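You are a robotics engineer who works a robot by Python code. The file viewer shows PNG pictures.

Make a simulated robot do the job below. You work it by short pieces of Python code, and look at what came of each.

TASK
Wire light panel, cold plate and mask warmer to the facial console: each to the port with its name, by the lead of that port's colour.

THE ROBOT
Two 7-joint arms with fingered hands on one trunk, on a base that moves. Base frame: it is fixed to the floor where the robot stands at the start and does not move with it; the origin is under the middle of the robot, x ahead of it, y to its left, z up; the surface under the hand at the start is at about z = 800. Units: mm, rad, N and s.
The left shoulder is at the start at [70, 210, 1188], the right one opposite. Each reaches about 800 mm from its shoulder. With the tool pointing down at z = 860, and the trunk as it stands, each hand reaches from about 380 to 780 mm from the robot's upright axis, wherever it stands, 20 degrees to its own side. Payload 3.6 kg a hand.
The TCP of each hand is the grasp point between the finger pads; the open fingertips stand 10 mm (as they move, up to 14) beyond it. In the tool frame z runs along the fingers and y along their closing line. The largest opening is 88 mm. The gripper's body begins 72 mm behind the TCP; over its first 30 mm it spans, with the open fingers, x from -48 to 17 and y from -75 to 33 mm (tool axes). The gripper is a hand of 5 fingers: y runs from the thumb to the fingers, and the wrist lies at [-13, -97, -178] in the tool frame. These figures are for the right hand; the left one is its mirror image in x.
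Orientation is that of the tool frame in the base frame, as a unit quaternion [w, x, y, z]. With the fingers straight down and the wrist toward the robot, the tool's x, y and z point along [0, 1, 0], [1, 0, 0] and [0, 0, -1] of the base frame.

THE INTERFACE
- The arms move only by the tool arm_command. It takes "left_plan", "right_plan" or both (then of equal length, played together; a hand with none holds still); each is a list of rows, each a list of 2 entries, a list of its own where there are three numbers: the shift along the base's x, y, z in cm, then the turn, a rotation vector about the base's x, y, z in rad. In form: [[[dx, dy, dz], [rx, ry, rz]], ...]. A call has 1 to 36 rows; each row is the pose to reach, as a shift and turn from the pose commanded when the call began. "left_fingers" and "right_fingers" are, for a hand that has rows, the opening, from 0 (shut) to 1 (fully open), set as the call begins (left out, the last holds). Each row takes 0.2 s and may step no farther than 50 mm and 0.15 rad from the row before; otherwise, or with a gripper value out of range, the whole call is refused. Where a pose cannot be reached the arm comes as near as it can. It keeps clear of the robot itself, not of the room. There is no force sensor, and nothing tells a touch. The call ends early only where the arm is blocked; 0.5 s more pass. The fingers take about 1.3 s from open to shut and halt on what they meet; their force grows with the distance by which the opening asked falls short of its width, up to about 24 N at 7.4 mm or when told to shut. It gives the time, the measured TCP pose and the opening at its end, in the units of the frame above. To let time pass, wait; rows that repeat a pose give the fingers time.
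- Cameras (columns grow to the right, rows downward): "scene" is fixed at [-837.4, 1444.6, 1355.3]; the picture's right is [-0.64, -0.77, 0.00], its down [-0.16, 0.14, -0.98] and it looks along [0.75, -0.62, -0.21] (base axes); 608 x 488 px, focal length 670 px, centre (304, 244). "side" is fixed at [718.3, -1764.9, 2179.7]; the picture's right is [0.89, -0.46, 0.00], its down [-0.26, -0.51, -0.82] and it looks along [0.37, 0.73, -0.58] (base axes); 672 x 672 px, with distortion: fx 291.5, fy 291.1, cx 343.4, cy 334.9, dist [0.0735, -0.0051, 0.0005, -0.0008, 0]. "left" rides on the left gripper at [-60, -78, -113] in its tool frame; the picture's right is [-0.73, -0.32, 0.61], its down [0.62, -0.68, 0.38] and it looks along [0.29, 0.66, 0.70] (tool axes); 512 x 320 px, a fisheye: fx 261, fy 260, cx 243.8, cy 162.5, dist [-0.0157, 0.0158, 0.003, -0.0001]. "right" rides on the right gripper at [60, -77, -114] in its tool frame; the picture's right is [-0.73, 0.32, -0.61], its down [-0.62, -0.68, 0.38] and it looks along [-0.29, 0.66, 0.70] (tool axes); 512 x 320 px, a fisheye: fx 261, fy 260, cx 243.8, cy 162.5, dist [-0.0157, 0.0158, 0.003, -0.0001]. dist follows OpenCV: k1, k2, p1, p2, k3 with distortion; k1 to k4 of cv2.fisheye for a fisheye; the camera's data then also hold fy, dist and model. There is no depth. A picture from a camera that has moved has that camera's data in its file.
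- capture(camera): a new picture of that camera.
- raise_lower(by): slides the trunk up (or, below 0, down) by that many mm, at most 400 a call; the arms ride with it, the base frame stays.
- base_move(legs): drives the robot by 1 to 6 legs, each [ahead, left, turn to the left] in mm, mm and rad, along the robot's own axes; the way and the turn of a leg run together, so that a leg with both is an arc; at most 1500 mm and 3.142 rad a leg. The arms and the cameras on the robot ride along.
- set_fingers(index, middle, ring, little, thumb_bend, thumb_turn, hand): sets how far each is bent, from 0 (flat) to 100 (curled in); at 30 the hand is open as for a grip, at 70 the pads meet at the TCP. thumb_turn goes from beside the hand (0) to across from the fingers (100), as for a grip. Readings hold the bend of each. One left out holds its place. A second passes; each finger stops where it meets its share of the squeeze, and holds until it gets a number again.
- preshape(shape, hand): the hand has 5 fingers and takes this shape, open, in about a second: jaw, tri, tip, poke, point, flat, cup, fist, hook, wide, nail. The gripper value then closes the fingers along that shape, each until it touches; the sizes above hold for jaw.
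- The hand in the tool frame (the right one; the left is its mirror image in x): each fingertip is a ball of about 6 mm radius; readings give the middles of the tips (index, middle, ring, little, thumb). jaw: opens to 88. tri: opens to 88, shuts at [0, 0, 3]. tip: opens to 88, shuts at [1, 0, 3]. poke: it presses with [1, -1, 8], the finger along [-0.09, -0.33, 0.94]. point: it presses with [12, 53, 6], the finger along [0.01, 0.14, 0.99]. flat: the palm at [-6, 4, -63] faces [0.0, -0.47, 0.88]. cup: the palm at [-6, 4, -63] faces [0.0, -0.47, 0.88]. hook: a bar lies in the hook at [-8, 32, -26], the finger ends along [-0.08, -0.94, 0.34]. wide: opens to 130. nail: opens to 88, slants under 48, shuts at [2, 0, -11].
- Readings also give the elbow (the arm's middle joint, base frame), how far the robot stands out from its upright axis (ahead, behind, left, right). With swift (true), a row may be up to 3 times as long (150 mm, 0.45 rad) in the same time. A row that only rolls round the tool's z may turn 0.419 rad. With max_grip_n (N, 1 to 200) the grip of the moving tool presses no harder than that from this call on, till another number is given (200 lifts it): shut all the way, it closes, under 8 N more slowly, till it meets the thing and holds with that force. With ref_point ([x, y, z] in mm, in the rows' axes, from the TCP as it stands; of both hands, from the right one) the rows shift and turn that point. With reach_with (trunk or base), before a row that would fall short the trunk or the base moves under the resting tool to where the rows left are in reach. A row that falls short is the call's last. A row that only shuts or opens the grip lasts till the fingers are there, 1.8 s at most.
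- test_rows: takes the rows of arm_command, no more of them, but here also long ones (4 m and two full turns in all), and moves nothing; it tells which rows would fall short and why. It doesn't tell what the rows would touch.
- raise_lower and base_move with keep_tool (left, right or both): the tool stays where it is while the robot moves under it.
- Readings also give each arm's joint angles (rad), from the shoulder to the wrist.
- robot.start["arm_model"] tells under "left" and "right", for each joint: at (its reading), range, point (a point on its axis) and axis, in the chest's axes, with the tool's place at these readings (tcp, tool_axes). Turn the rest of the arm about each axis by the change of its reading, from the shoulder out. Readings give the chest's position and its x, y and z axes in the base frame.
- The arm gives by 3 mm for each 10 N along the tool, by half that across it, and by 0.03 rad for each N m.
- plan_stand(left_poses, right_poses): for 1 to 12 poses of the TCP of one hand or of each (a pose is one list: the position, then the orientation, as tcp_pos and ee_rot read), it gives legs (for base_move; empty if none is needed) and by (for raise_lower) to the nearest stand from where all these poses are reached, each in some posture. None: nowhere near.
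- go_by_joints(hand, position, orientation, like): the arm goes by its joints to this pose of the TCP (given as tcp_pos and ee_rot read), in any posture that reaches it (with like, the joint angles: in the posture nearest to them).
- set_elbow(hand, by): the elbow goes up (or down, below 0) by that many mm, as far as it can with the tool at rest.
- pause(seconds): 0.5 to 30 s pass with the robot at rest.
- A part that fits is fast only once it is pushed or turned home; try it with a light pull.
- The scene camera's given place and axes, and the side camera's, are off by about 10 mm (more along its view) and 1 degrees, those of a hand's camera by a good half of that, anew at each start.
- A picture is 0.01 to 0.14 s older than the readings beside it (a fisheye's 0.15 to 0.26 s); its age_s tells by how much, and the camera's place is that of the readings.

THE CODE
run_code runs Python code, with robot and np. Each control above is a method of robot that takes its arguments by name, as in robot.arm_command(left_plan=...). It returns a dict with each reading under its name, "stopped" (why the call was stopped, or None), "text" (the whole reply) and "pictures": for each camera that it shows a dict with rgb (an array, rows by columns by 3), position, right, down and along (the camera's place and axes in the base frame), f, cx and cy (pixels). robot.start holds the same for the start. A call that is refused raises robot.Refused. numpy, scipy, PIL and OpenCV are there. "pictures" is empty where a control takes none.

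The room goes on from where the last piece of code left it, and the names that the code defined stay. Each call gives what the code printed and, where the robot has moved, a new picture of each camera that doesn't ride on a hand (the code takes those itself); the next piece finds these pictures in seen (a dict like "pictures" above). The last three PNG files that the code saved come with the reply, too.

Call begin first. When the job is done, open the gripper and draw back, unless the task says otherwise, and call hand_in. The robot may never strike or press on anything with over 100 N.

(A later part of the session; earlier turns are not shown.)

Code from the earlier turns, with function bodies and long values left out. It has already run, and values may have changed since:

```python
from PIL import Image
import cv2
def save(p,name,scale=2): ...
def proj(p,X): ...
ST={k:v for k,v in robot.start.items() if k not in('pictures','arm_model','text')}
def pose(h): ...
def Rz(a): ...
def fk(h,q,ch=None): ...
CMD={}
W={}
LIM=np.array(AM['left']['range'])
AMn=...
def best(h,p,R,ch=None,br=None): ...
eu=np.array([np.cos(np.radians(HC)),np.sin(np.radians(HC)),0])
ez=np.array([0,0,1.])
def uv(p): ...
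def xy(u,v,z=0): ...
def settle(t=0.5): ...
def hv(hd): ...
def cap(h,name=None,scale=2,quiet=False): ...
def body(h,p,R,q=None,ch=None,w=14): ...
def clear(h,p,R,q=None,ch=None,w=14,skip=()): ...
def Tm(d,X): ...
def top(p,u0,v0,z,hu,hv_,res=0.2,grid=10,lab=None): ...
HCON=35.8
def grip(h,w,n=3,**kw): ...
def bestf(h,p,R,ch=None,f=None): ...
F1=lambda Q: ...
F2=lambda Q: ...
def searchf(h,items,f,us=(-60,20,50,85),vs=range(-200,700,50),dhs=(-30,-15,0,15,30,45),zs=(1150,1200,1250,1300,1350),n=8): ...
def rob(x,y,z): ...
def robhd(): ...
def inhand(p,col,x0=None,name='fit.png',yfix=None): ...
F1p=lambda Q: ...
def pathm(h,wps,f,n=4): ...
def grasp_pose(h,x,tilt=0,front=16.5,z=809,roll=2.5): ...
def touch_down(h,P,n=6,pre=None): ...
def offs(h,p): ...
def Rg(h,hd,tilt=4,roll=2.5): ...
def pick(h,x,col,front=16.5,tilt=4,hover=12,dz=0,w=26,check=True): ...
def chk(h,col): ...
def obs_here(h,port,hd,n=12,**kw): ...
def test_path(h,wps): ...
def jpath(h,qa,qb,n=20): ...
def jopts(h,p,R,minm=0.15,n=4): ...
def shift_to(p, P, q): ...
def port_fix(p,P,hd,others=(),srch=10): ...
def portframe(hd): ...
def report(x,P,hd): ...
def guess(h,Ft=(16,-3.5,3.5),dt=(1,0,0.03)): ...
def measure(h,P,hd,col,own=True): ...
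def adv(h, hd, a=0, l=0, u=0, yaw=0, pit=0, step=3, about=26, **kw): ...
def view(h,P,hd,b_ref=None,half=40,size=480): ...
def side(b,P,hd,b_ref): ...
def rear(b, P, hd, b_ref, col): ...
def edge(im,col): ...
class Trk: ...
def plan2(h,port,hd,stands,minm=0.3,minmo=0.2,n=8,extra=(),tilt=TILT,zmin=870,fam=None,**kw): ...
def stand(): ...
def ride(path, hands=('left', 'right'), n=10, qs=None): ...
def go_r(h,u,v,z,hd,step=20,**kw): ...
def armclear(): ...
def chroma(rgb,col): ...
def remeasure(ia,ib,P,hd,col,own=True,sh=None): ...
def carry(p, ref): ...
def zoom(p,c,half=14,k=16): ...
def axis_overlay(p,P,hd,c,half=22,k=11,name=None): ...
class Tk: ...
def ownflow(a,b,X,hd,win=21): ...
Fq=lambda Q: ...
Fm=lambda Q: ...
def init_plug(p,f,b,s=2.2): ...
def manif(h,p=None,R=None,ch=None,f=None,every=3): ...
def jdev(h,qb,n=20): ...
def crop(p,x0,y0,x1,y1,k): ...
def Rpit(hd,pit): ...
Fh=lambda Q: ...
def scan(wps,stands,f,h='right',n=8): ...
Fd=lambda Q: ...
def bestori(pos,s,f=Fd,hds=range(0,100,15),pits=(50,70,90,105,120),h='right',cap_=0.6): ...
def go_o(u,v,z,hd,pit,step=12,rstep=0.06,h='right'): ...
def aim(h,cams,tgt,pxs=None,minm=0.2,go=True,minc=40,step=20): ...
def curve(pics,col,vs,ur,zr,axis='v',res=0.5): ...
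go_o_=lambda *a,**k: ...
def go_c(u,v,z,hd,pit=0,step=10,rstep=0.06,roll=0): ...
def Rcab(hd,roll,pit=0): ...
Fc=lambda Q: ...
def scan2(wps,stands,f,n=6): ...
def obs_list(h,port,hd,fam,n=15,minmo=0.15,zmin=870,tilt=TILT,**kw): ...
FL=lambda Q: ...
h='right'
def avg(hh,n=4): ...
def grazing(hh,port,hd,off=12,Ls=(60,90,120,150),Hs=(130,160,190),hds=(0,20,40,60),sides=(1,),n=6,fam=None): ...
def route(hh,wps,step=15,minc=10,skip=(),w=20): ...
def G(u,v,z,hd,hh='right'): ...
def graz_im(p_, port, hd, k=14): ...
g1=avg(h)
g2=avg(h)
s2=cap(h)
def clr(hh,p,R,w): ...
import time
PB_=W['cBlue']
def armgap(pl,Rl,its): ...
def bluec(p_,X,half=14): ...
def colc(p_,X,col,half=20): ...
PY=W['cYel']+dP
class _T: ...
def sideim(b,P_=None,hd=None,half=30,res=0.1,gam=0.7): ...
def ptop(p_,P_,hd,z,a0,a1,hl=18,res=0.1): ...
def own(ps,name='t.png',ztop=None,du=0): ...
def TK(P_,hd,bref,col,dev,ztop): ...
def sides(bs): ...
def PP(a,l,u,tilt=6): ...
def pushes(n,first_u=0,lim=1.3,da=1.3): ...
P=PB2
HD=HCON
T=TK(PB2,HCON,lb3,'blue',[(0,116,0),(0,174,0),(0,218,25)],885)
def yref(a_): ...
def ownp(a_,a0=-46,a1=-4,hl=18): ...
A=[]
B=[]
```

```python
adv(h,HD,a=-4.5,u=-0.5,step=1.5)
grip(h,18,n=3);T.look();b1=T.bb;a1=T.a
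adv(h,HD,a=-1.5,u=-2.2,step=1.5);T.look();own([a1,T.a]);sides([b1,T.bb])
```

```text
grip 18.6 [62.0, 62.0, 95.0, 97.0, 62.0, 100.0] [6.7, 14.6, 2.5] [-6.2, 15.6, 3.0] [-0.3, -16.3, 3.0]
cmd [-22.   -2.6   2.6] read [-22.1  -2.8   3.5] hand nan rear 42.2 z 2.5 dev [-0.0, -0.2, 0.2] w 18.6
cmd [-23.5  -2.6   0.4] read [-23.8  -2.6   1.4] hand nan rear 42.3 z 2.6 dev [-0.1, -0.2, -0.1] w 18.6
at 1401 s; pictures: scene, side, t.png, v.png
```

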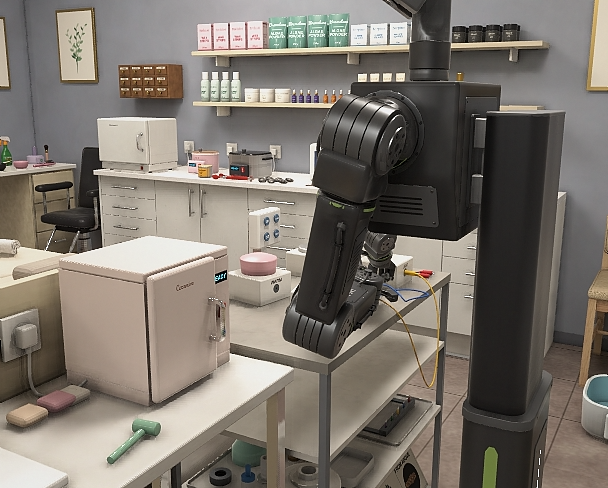

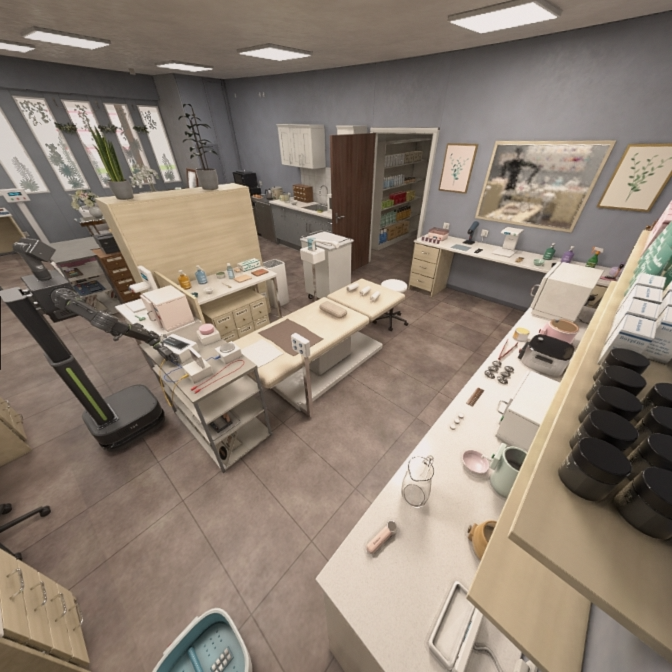

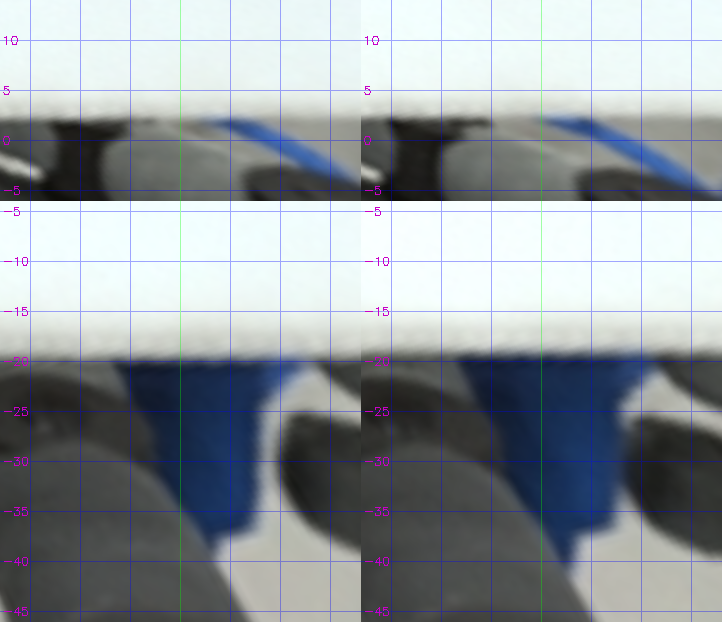

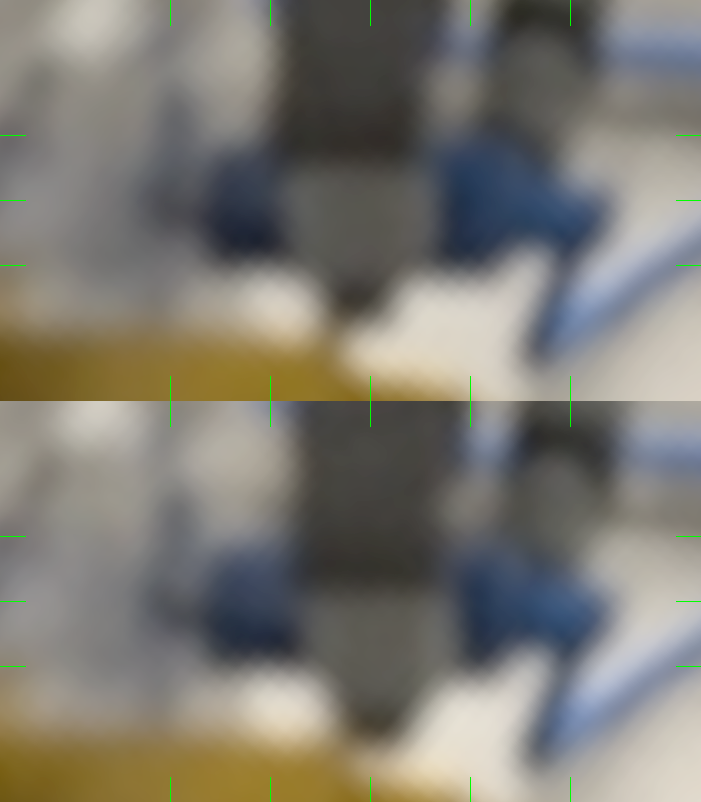

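```python
adv(h,HD,a=0.3,l=1.4,yaw=3,pit=0.5,about=0,step=1.5)
grip(h,0,n=6,max_grip_n=14);T.look();A=[T.a];B=[T.bb]
grip(h,0,n=2,max_grip_n=19)
pushes(7,0.5,lim=2,da=1.4)
own(A[::-2][::-1][-4:]);sides(B[::-3][::-1][-3:])
```

```text
grip 10.0 [66.0, 66.0, 99.0, 100.0, 66.0, 100.0] [6.9, 10.7, 3.1] [-8.0, 11.1, 3.1] [0.1, -9.5, 2.2]
cmd [-23.2  -1.2   0.4] read [-23.2  -0.5   1.2] hand nan rear 43.0 z 3.2 dev [-0.2, -0.4, 0.2] w 10.0
grip 9.6 [66.0, 66.0, 100.0, 100.0, 66.0, 100.0] [7.8, 11.3, 3.0] [-8.0, 11.1, 3.1] [0.1, -9.5, 2.2]
cmd [-21.8  -1.2   0.9] read [-21.7  -1.8   0.9] hand nan rear 43.2 z 4.0 dev [0.0, -0.1, 0.1] w 9.1
cmd [-20.4  -1.2   0.9] read [-22.3  -0.5   2.1] hand nan rear 42.0 z 4.4 dev [0.3, 0.2, 1.0] w 9.3
cmd [-19.   -1.2   0.9] read [-22.6  -0.7   2.4] hand nan rear 41.8 z 4.4 dev [0.5, 0.4, 1.3] w 8.9
cmd [-17.6  -1.2   0.9] read [-22.   -0.9   2.3] hand nan rear 41.6 z 4.4 dev [1.0, 0.9, 1.2] w 8.9
cmd [-16.2  -1.2   0.9] read [-20.7   0.5   3.3] hand nan rear 41.5 z 4.4 dev [0.9, 0.8, 1.3] w 9.5
cmd [-14.8  -1.2   0.9] read [-19.9  -1.5   2.7] hand nan rear 40.7 z 3.4 dev [1.2, 1.0, 1.7] w 9.5
cmd [-13.4  -1.2   0.9] read [-19.6  -0.9   0.7] hand nan rear 40.5 z 3.4 dev [1.3, 1.1, 1.5] w 9.5
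at 1412 s; pictures: scene, side, t.png, v.png
```

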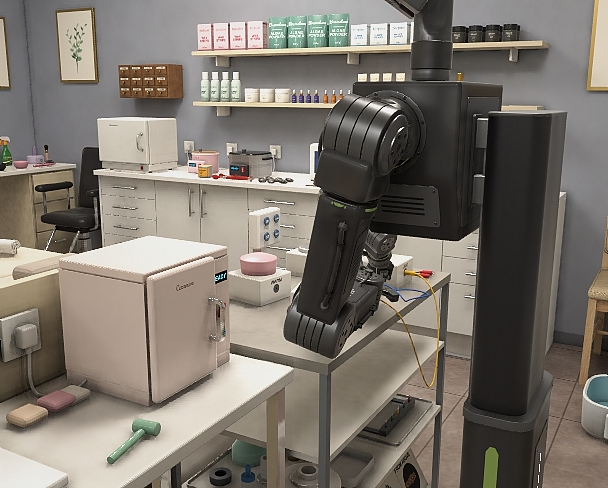

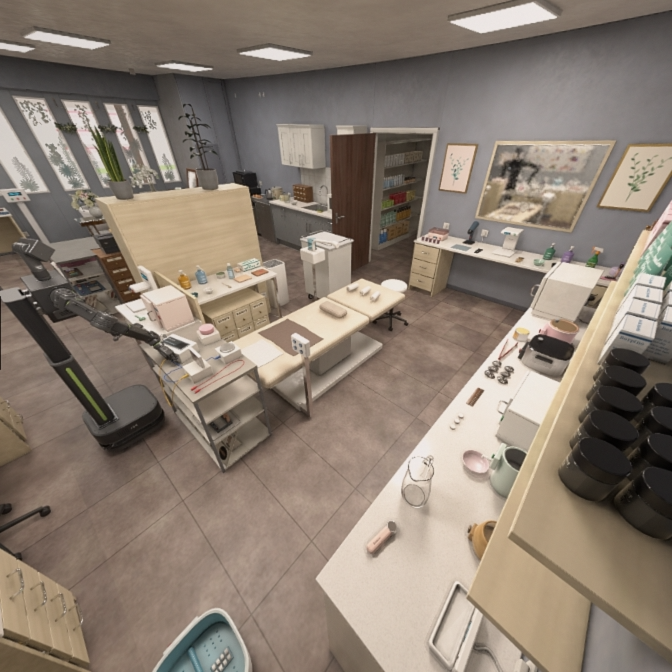

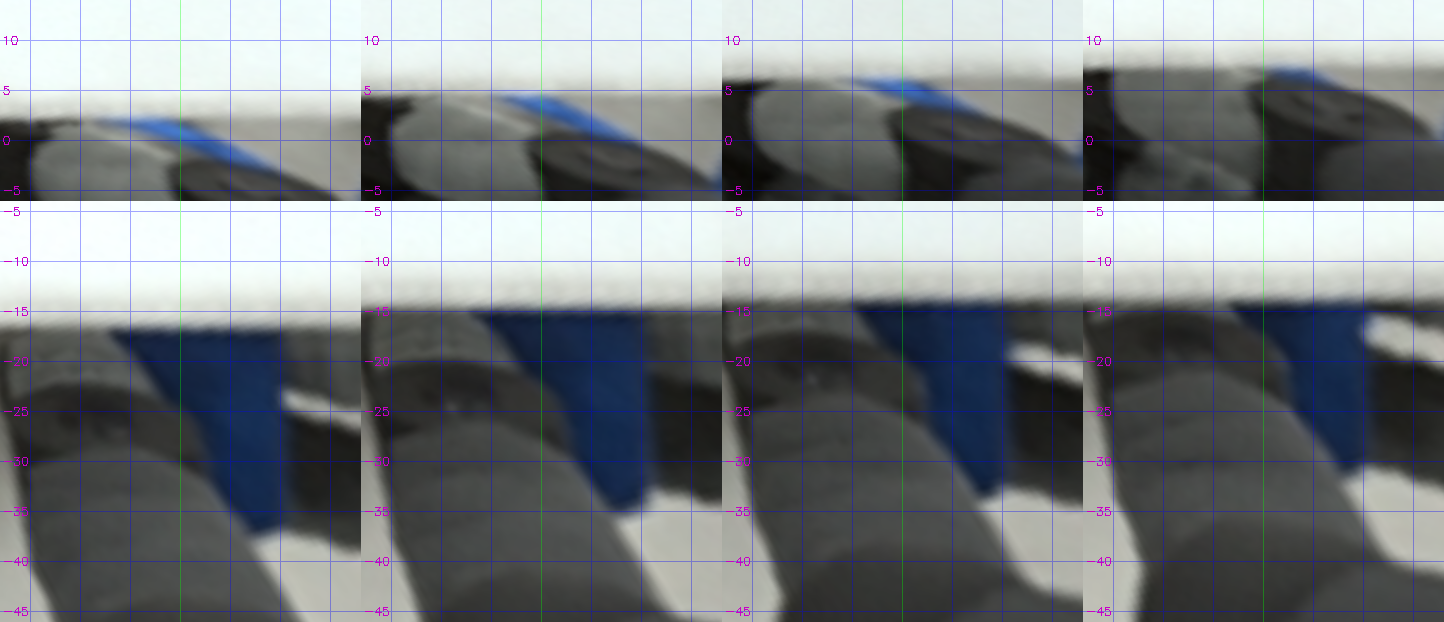

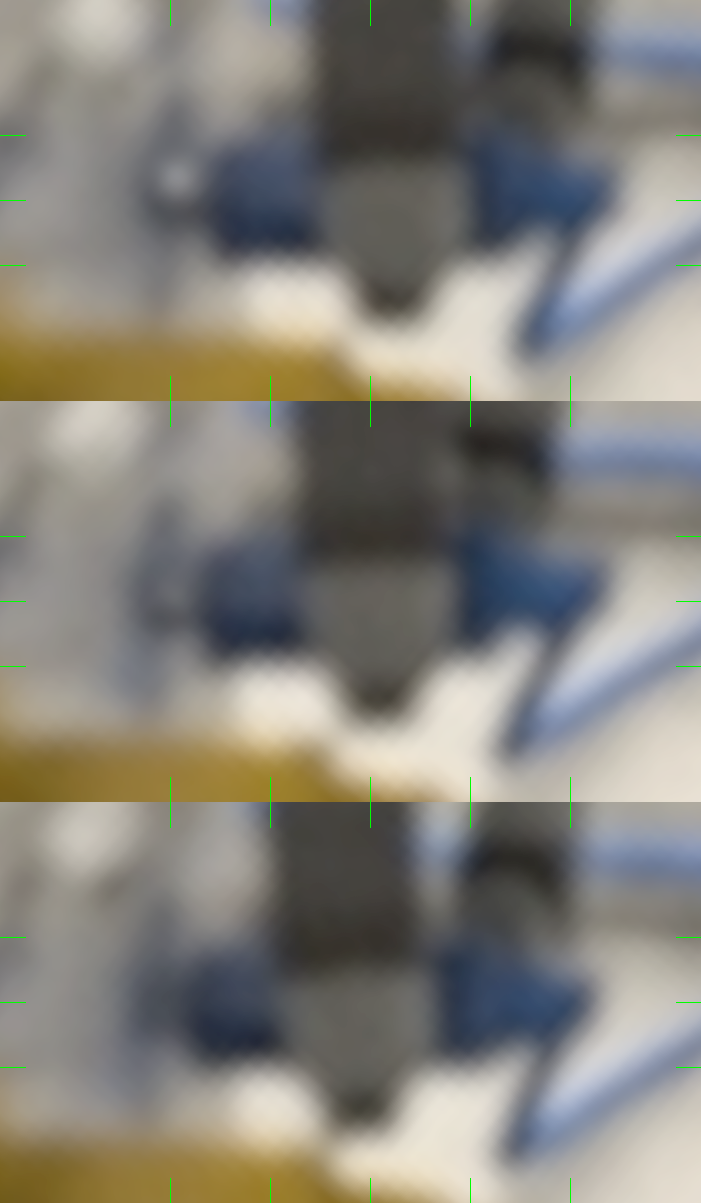

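```python
A=A[-1:];B=B[-1:]
pushes(3,-0.9,lim=2.8,da=1.3)
own(A[-4:],du=3);sides(B[-3:])
```

```text
cmd [-12.1  -1.2   0. ] read [-16.3  -0.8   0.6] hand nan rear 36.9 z 3.4 dev [0.7, 0.5, 1.2] w 9.5
cmd [-10.8  -1.2   0. ] read [-16.   -0.9   0.6] hand nan rear 37.1 z 3.4 dev [1.0, 0.8, 0.8] w 9.5
cmd [-9.5 -1.2  0. ] read [-15.2  -1.1   0.8] hand nan rear 36.5 z 2.9 dev [1.5, 1.3, 1.5] w 9.0
at 1415 s; pictures: scene, side, t.png, v.png
```

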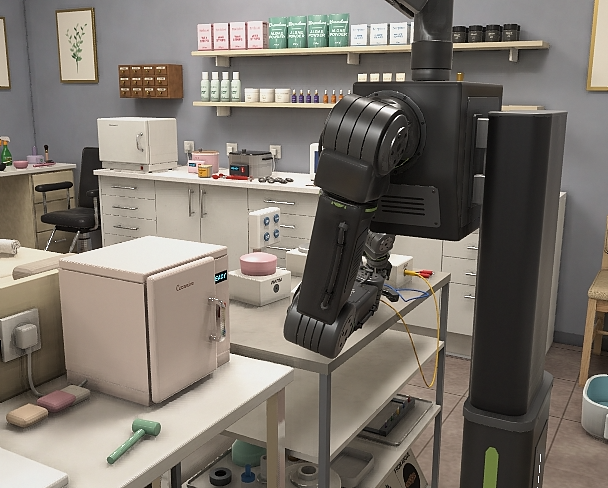

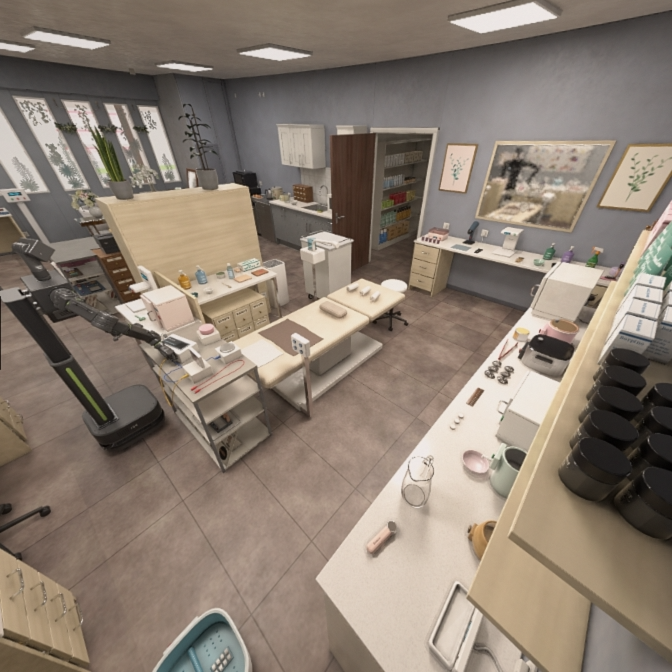

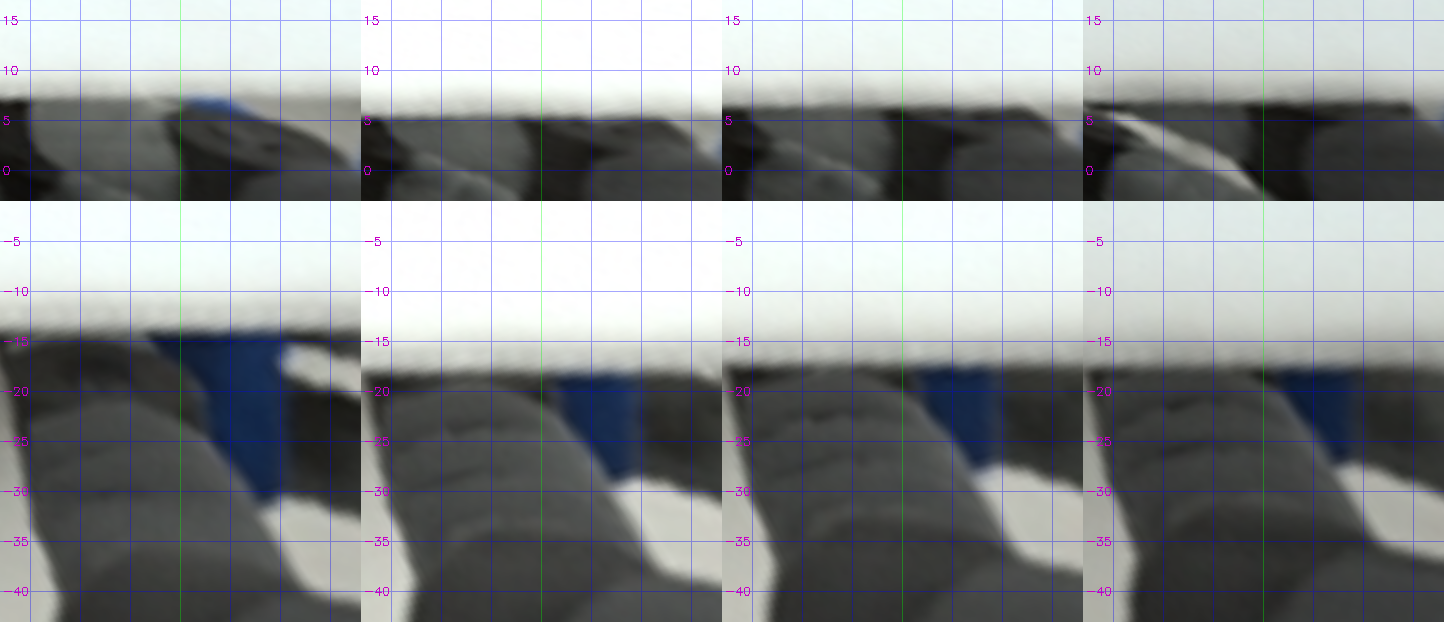

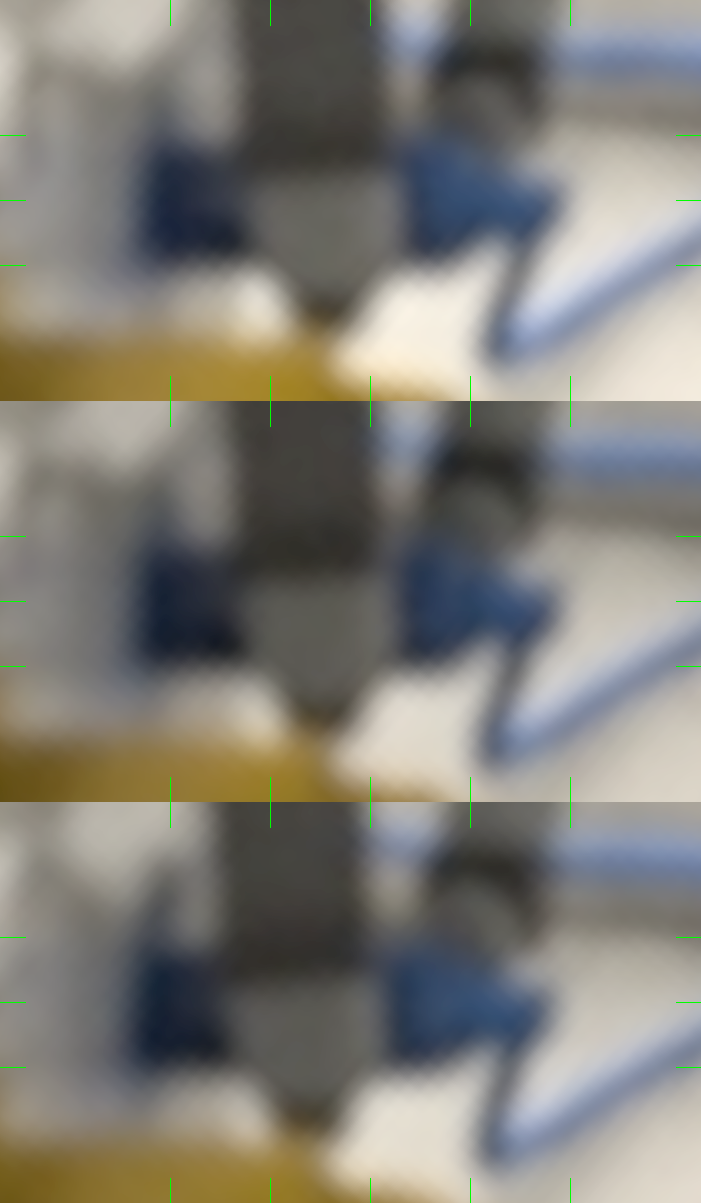

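```python
A=A[-1:];B=B[-1:];pushes(1,lim=3)
c=(T.M@(CMD[h][0]-T.P))[0]
adv(h,HCON,a=-16.0-c,step=2);T.look()
T.step(a=-3.0);b1=T.bb
adv(h,HCON,a=2.5,step=1.5)
grip(h,20,n=3);adv(h,HCON,a=-5,step=2.5);adv(h,HCON,a=-3,u=25,step=4);T.look();sides([B[-1],b1,T.bb])
route(h,[(PB_-hv(HCON)*58+ez*25+hv(HCON+90)*0,Rg(h,HCON))],step=8);settle();d5=avg(h)
Image.fromarray(np.vstack([graz_im(d5,PY,HCON),graz_im(d5,P,HCON)])).save('t.png');print(portframe(HCON)@(d5['position']-P));save(d5,'r.png',2)
```

```text
cmd [-8.2 -1.2  0. ] read [-15.3  -1.1   1.5] hand nan rear 36.6 z 3.1 dev [1.5, 1.3, 1.8] w 9.2
cmd [-16.   -1.2   0. ] read [-16.2   0.2   2. ] hand nan rear 38.0 z 2.8 dev [-0.2, -0.4, -0.4] w 9.8
cmd [-19.   -1.2   0. ] read [-16.1   0.8   1.8] hand nan rear 38.0 z 2.3 dev [-0.5, -0.7, -0.6] w 9.7
grip 20.0 [61.0, 61.0, 96.0, 96.0, 61.0, 100.0] [7.4, 15.9, 2.5] [-8.2, 16.1, 3.1] [-0.3, -17.4, 2.2]
cmd [-24.5  -1.2  25. ] read [-25.2  -0.6  25.7] hand nan rear 28.7 z 0.8 dev [-0.1, -0.2, -0.1] w 20.0
route (19.0, 'console', 0, array([411.,  28., 865.])) other 127 every row is in reach
right uv [383.4  19.7 866.5] cmd [384.   19.5 864.7] w 20.0 q [1.07, 1.52, -2.0, 1.82, 0.38, -1.0, 2.4]
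[ -4.9  80.8 132.2]
at 1426 s; pictures: scene, side, v.png, t.png, r.png
```

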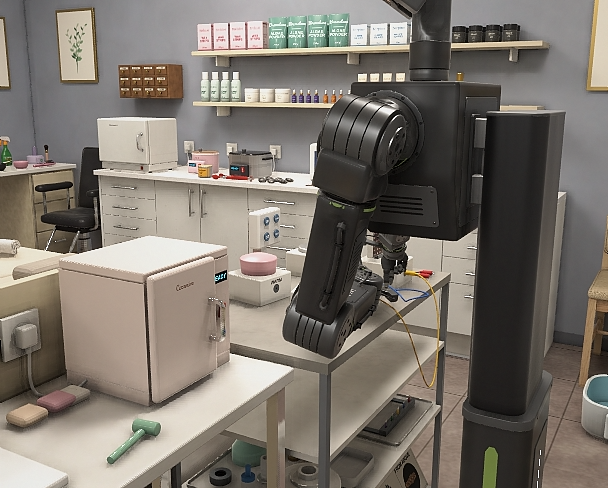

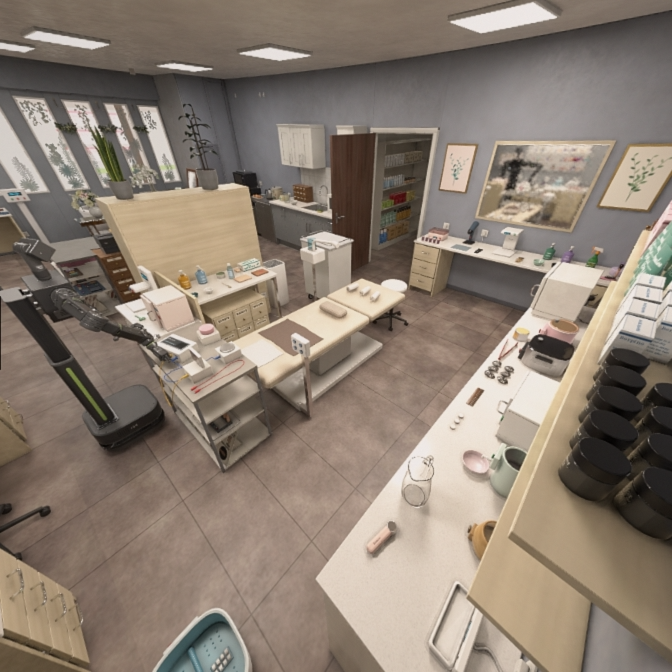

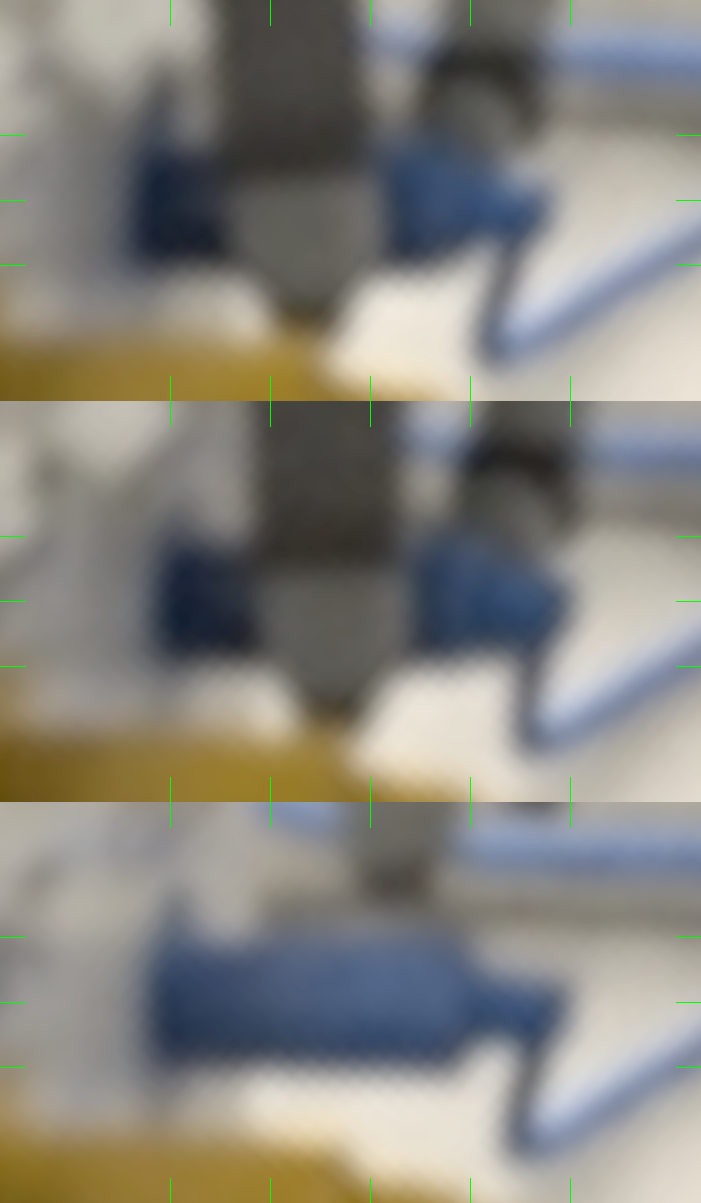

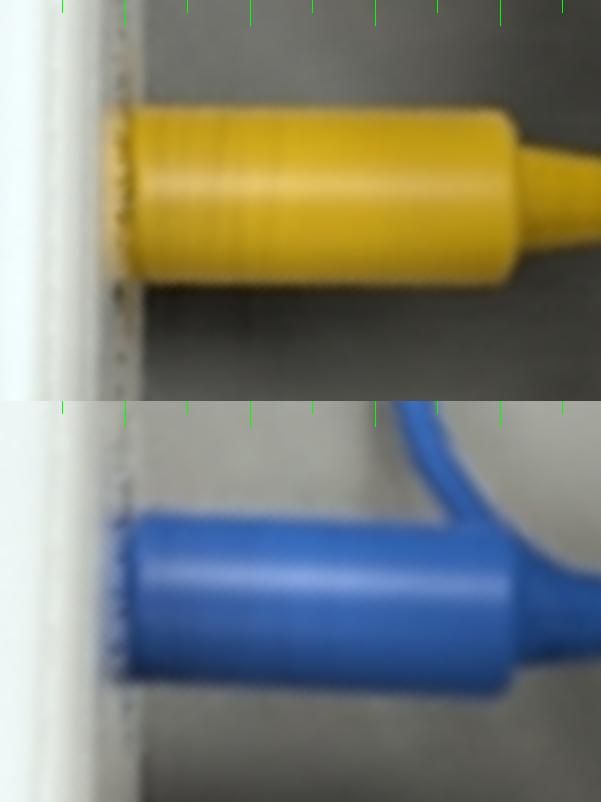

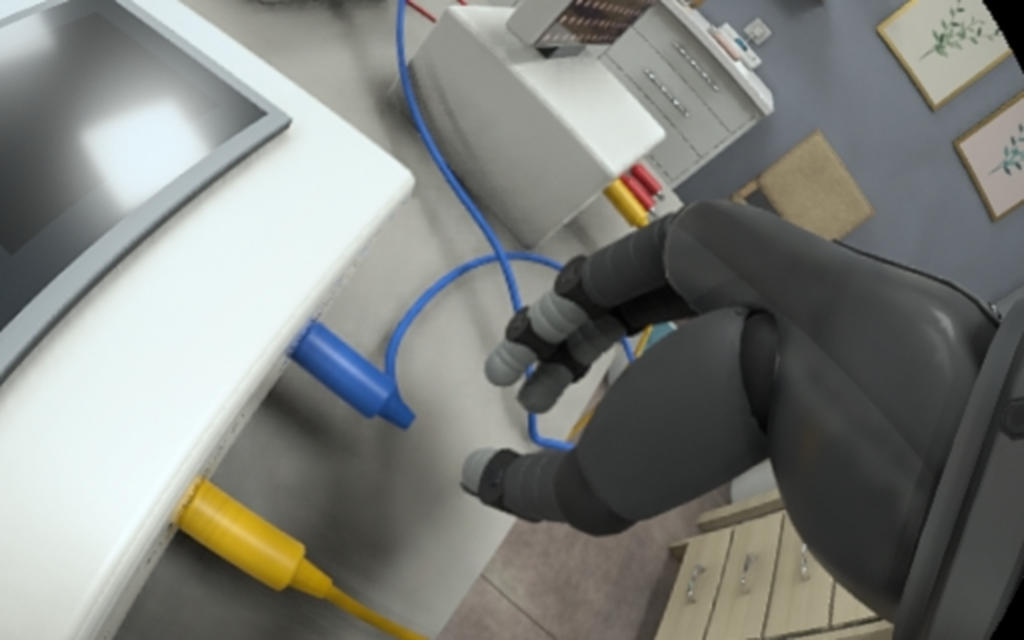

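```python
print(stand(),uv(W['wPort']))
HW=12.0
for hh in ('right','left'):
  for tilt in (4,0,-4):
    print(hh,tilt,[(gap,clear(hh,W['wPort']-hv(HW)*(17+gap)+ez*3.5,Rg(hh,HW,tilt),w=10,skip=('table',))[:2]) for gap in (18,13,5,0)])
ims=[top(p_,560,-300,803,240,130,res=0.6,grid=20,lab=40) for p_ in (s2,g1,g2)]
Image.fromarray(np.hstack(ims)).save('t.png')
sc=cap('side',quiet=True);c=proj(sc,xy(560,0,820)).astype(int)
Image.fromarray(cv2.resize(sc['rgb'][c[1]-80:c[1]+80,c[0]-100:c[0]+100],None,fx=5,fy=5,interpolation=cv2.INTER_CUBIC)).save('side.png')
```

```text
[  54.2  577.3    0.4 1298.3] [654. 136. 840.]
right 4 [(18, [(-8.0, 'console', 23), (18.0, 'warm', 4)]), (13, [(-3.0, 'console', 23), (13.0, 'warm', 4)]), (5, [(4.0, 'console', 23), (5.0, 'warm', 4)]), (0, [(0.0, 'warm', 4), (9.0, 'console', 23)])]
right 0 [(18, [(-5.0, 'console', 23), (16.0, 'warm', 4)]), (13, [(-1.0, 'console', 23), (11.0, 'warm', 4)]), (5, [(3.0, 'warm', 4), (6.0, 'console', 23)]), (0, [(-2.0, 'warm', 4), (11.0, 'console', 23)])]
right -4 [(18, [(-3.0, 'console', 23), (14.0, 'warm', 4)]), (13, [(2.0, 'console', 23), (9.0, 'warm', 4)]), (5, [(1.0, 'warm', 4), (9.0, 'console', 23)]), (0, [(-4.0, 'warm', 4), (6.0, 'pot', 29)])]
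left 4 [(18, [(-1.0, 'console', 25), (18.0, 'warm', 4)]), (13, [(4.0, 'console', 25), (13.0, 'warm', 4)]), (5, [(5.0, 'warm', 4), (11.0, 'console', 25)]), (0, [(0.0, 'warm', 4), (10.0, 'pot', 4)])]
left 0 [(18, [(2.0, 'console', 25), (16.0, 'warm', 4)]), (13, [(7.0, 'console', 25), (11.0, 'warm', 4)]), (5, [(3.0, 'warm', 4), (12.0, 'pot', 4)]), (0, [(-2.0, 'warm', 4), (7.0, 'pot', 4)])]
left -4 [(18, [(6.0, 'console', 25), (14.0, 'warm', 4)]), (13, [(9.0, 'warm', 4), (10.0, 'console', 25)]), (5, [(1.0, 'warm', 4), (8.0, 'pot', 7)]), (0, [(-4.0, 'warm', 4), (3.0, 'pot', 7)])]
at 1426 s; pictures: t.png, side.png
```

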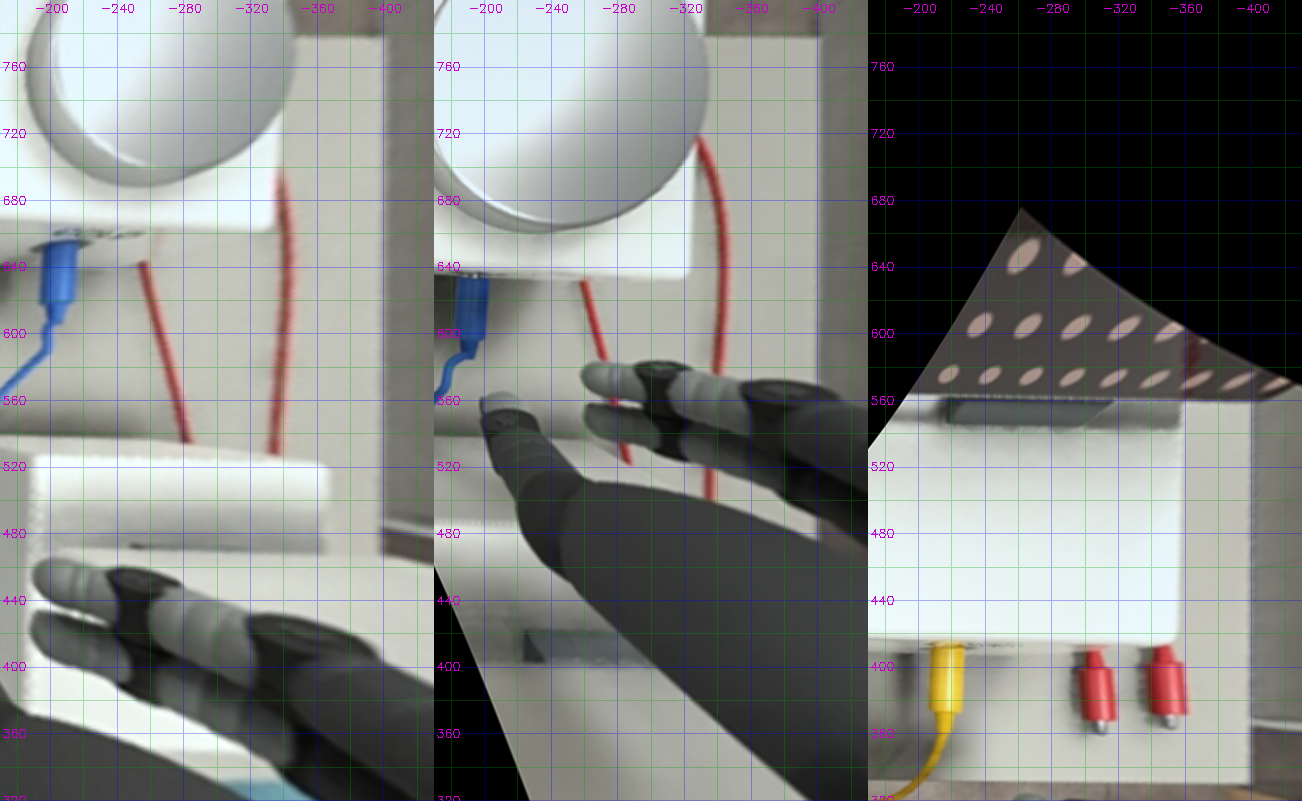

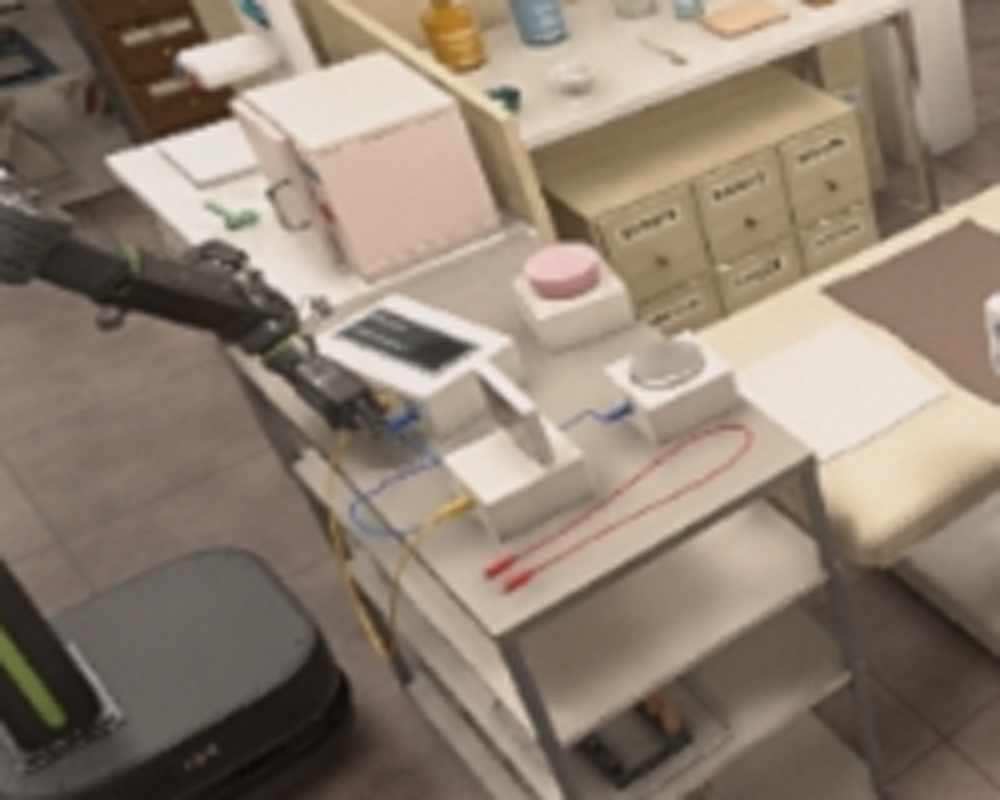

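```python
print(AMn['right']['tab'][0][[0,-1]],LIM.round(2).tolist(),AMn['right']['pt'][1])
def Rc(hd,roll):return Rcab(hd,roll)
print(uv(Rc(111.5,60)[:,2]+xy(0,0,0)),uv(Rc(111.5,-60)[:,2]+xy(0,0,0)))
t0=time.time()
print('pinch');r1=searchf(h,[(xy(705,-335,810),Rg(h,222)),(xy(705,-335,880),Rg(h,222))],Fm,us=(20,55),vs=range(-700,100,100),dhs=(-15,0,15,30,45),zs=(1200,1280,1350),n=8)
r1=searchf(h,[(xy(690,-340,810),Rg(h,210)),(xy(690,-340,880),Rg(h,210))],Fm,us=(20,55),vs=range(-700,100,100),dhs=(-15,0,15,30,45),zs=(1200,1280,1350),n=8)
print('lay');r2=searchf(h,[(xy(360,345,815),Rg(h,30)),(xy(450,335,950),Rg(h,35))],Fm,us=(-150,-100,-50,0,55),vs=range(600,1100,100),dhs=(-45,-30,-15,0,15),zs=(1200,1300,1400),n=8);print(time.time()-t0)
```

```text
[240.7 597. ] [[-1.15, 2.97], [-0.4, 2.57], [-2.57, 2.57], [0.03, 2.51], [-2.86, 2.86], [-1.41, 1.41], [-3.0, 3.0]] [  67.1 -211.9    0. ]
[ 0.9 -0.  -0.5] [-0.9  0.  -0.5]
pinch
(0.17, (20, -400, 45, 1200), [0.17, 0.21], [1.2, 0.8, -1.8, 0.5, 2.7, -1.2, -1.8])
(0.11, (20, -300, 45, 1200), [0.11, 0.15], [1.1, 1.0, -1.7, 0.6, 2.7, -1.3, -1.9])
(0.46, (20, -500, 45, 1200), [0.46, 0.46], [1.1, 0.8, -1.6, 0.7, 2.4, -1.0, -1.4])
(0.42, (20, -400, 45, 1200), [0.45, 0.42], [1.0, 1.1, -1.5, 0.9, 2.4, -1.0, -1.5])
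(0.35, (20, -300, 45, 1200), [0.36, 0.35], [0.9, 1.2, -1.5, 0.9, 2.5, -1.0, -1.7])
(0.34, (20, -400, 45, 1280), [0.34, 0.45], [0.9, 0.8, -1.4, 0.4, 2.4, -1.1, -1.7])
(0.27, (20, -300, 45, 1280), [0.27, 0.35], [0.8, 0.9, -1.3, 0.5, 2.5, -1.1, -1.9])
(0.27, (20, -300, 30, 1200), [0.27, 0.29], [1.2, 0.8, -1.8, 0.6, 2.6, -1.1, -1.7])
(0.2, (20, -200, 45, 1200), [0.21, 0.2], [0.7, 1.3, -1.3, 0.8, 2.6, -1.2, -1.9])
(0.11, (20, -200, 30, 1200), [0.11, 0.17], [1.2, 0.9, -1.8, 0.5, 2.7, -1.3, -1.9])
lay
(0.72, (55, 1000, 0, 1400), [0.78, 0.72], [-0.0, 0.8, -0.4, 0.8, 0.2, -0.6, 1.8])
(0.67, (-50, 1000, 15, 1200), [0.76, 0.67], [0.2, 1.7, -1.2, 1.4, 0.8, -0.6, 2.2])
(0.66, (-50, 1000, 15, 1300), [0.82, 0.66], [-0.0, 1.4, -0.9, 1.1, 0.7, -0.6, 2.2])
(0.65, (-100, 1000, 15, 1300), [0.82, 0.65], [0.5, 1.3, -1.5, 0.9, 0.9, -0.6, 2.0])
(0.64, (0, 1000, 15, 1200), [0.68, 0.64], [0.7, 1.8, -1.8, 1.5, 0.7, -0.6, 2.3])
(0.63, (-100, 900, 15, 1400), [0.72, 0.63], [0.3, 1.0, -1.2, 0.8, 0.6, -0.7, 2.3])
(0.62, (55, 1000, 0, 1200), [0.66, 0.62], [-0.2, 1.7, -0.8, 1.6, 0.6, -0.8, 2.3])
(0.59, (0, 900, 15, 1400), [0.59, 0.59], [-0.3, 1.0, -0.5, 1.2, 0.2, -0.8, 2.3])
2.645322561264038
at 1426 s; pictures: none, as the robot has not moved
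```

```python
RLc=pose('left')[1]
def relR(R):return Rz(-np.degrees(ST['robot x, y, heading'][2]))@R
print(relR(RLc).round(2))
for loc in [(330,0,1050),(330,100,1100),(350,200,1100),(380,200,1150),(300,200,1100),(400,100,1150)]:
    for yaw in (0,30,55):
        R_=Rz(yaw)@RLc;p_=rob(*loc);m,q=best('left',p_,R_)
        if m>0.2:print(loc,yaw,round(m,2),q.round(1),clear('left',p_,R_,q)[0],test_path('left',[(p_,R_)])[:90])
```

```text
[[ 0.8  0.3  0.6]
 [ 0.6 -0.5 -0.6]
 [ 0.1  0.8 -0.5]]
(330, 0, 1050) 55 0.31 [-0.7 -0.  -0.8  2.2 -2.  -0.7  1.3] (129.0, 'cabinet', 0) every row is in reach
at 1426 s; pictures: scene, side
```

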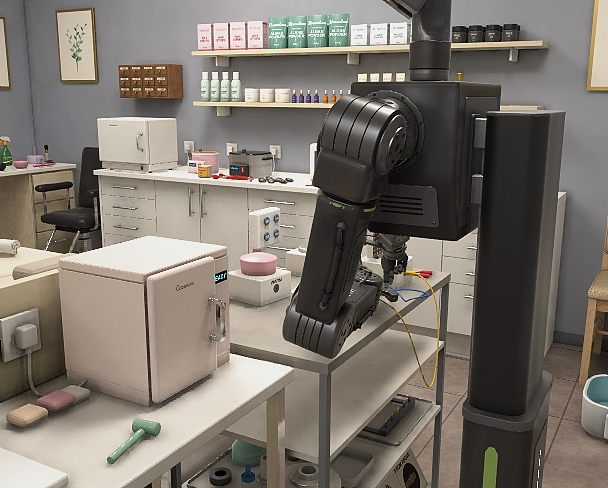

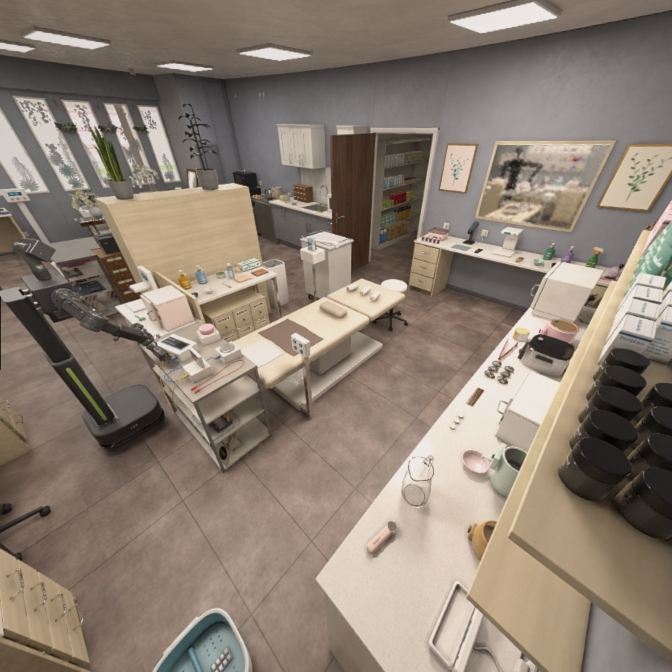

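```python
def torob(p):
    X,Y,th=ST['robot x, y, heading'];return Rz(-np.degrees(th))@(np.array(p)-[X,Y,0])
qn=np.array(ST['left_joint angles']);print(qn)
for q in ([-0.5,0.4,-0.5,1.9,-1.5,-0.3,1.2],[-0.7,0.45,-0.3,2.0,-1.4,-0.4,1.2],[-0.8,0.5,-0.3,2.1,-1.4,-0.5,1.2],[-0.8,0.4,-0.1,2.0,-1.2,-0.5,0.8],[-0.6,0.6,-0.4,2.1,-1.4,-0.6,1.2]):
    q=np.array(q);p_,R_,pts,_=fk('left',q);P_,r_=body('left',p_,R_,q);Pr=np.array([torob(x) for x in P_])
    print(q,torob(p_).round(),'elbow',torob(pts[3]).round(),'maxx %d miny %d minz %d'%((Pr[:,0]+r_).max(),(Pr[:,1]-r_).min(),(Pr[:,2]-r_).min()),clear('left',p_,R_,q)[0],test_path('left',[(p_,R_)])[:100])
```

```text
[ 0.3 -0.  -1.4  1.5 -1.5 -0.6  1.6]
[-0.5  0.4 -0.5  1.9 -1.5 -0.3  1.2] [356. 110. 835.] elbow [ -43.  313. 1034.] maxx 376 miny 72 minz 818 (41.0, 'ltable', 12) every row is in reach
[-0.7  0.5 -0.3  2.  -1.4 -0.4  1.2] [325. 212. 836.] elbow [ -86.  332. 1067.] maxx 345 miny 137 minz 820 (57.0, 'ltable', 0) every row is in reach
[-0.8  0.5 -0.3  2.1 -1.4 -0.5  1.2] [299. 223. 855.] elbow [-104.  346. 1089.] maxx 319 miny 141 minz 840 (86.0, 'ltable', 0) every row is in reach
[-0.8  0.4 -0.1  2.  -1.2 -0.5  0.8] [295. 320. 826.] elbow [-111.  323. 1081.] maxx 319 miny 150 minz 814 (65.0, 'ltable', 0) every row is in reach
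[-0.6  0.6 -0.4  2.1 -1.4 -0.6  1.2] [365. 218. 897.] elbow [ -51.  370. 1070.] maxx 384 miny 140 minz 875 (93.0, 'cabinet', 8) every row is in reach
at 1426 s; pictures: scene, side
```

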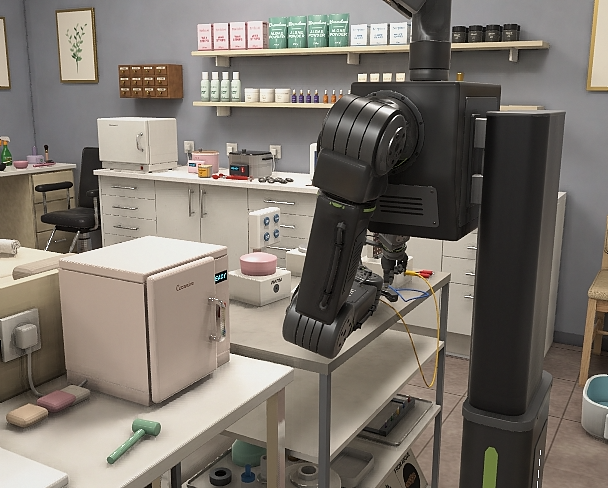

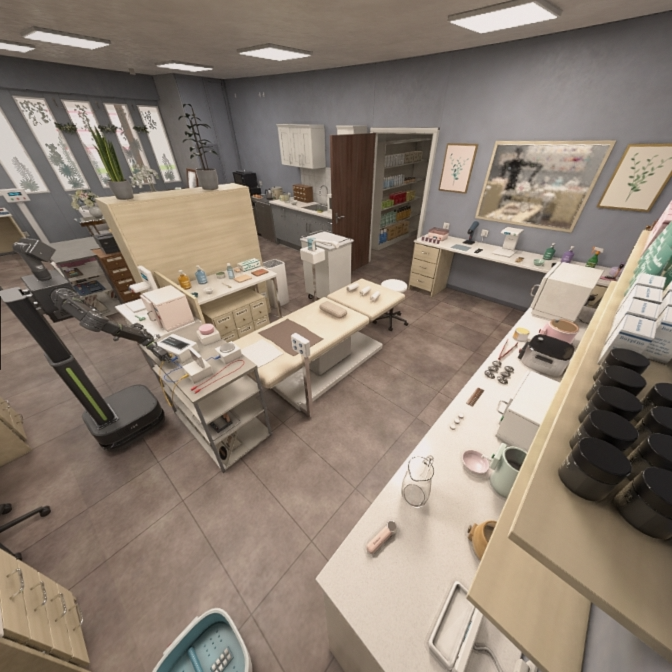

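```python
qpark=np.array([-0.92,0.6,-0.25,2.2,-1.4,-0.6,1.2]);pp_,Rp_,pts,_=fk('left',qpark);print(torob(pp_).round(),torob(pts[3]).round())
PARK=(torob(pp_),relR(Rp_))
pm,Rm_,_,_=fk('left',(qpark+qn)/2);print(torob(pm).round())
route('left',[(pm+ez*40-eu*40,Rm_),(pp_,Rp_)],step=25,minc=30)
print(torob(ST['left_elbow']).round(),ST['left_joint angles'])
for w_ in [(400,20,930,36),(500,100,960,40),(600,140,930,45),(615,142,880,25),(625,141,862,12)]:
    print(w_,clear(h,*G(*w_),w=5),bestf(h,*G(*w_),None,Fm))
```

```text
[279. 257. 881.] [-115.  374. 1121.]
[348. -16. 862.]
route (101.0, 'console', 12, array([381., 331., 954.])) other 162 every row is in reach
left uv [333.4 836.6 880.6] cmd [331.7 836.  881.3] w 13.0 q [-0.36, 1.1, -1.06, 2.2, -1.23, -1.23, 1.39]
[  29.  470. 1142.] [-0.356, 1.098, -1.056, 2.204, -1.225, -1.229, 1.388]
(400, 20, 930, 36) [(51.0, 'console', 0), (120.0, 'table', 12), (135.0, 'panel', 4)] (np.float64(0.4751990566888562), array([-0.7,  1.9, -0.3,  1.9,  0.5, -0.9,  2.5]))
(500, 100, 960, 40) [(65.0, 'console', 12), (150.0, 'table', 12), (153.0, 'warm', 0)] (np.float64(0.16578542010547137), array([-1. ,  2.4, -0. ,  1.9,  0.9, -0.8,  2.7]))
(600, 140, 930, 45) [(40.0, 'console', 8), (52.0, 'pot', 0), (64.0, 'warm', 0)] (np.float64(0.30760992889659233), array([ 1.6,  0.9, -2.2,  1.5,  0.8, -1.1,  2.2]))
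(615, 142, 880, 25) [(17.0, 'console', 20), (24.0, 'warm', 0), (35.0, 'pot', 4)] (np.float64(0.2700995424464079), array([ 1.4,  0.7, -2.3,  1.1,  1.1, -1.1,  2.4]))
(625, 141, 862, 12) [(3.0, 'console', 23), (15.0, 'warm', 0), (27.0, 'pot', 16)] (np.float64(0.23458613624115476), array([ 1.3,  0.5, -2.3,  0.8,  1.3, -1.2,  2.4]))
at 1433 s; pictures: scene, side
```

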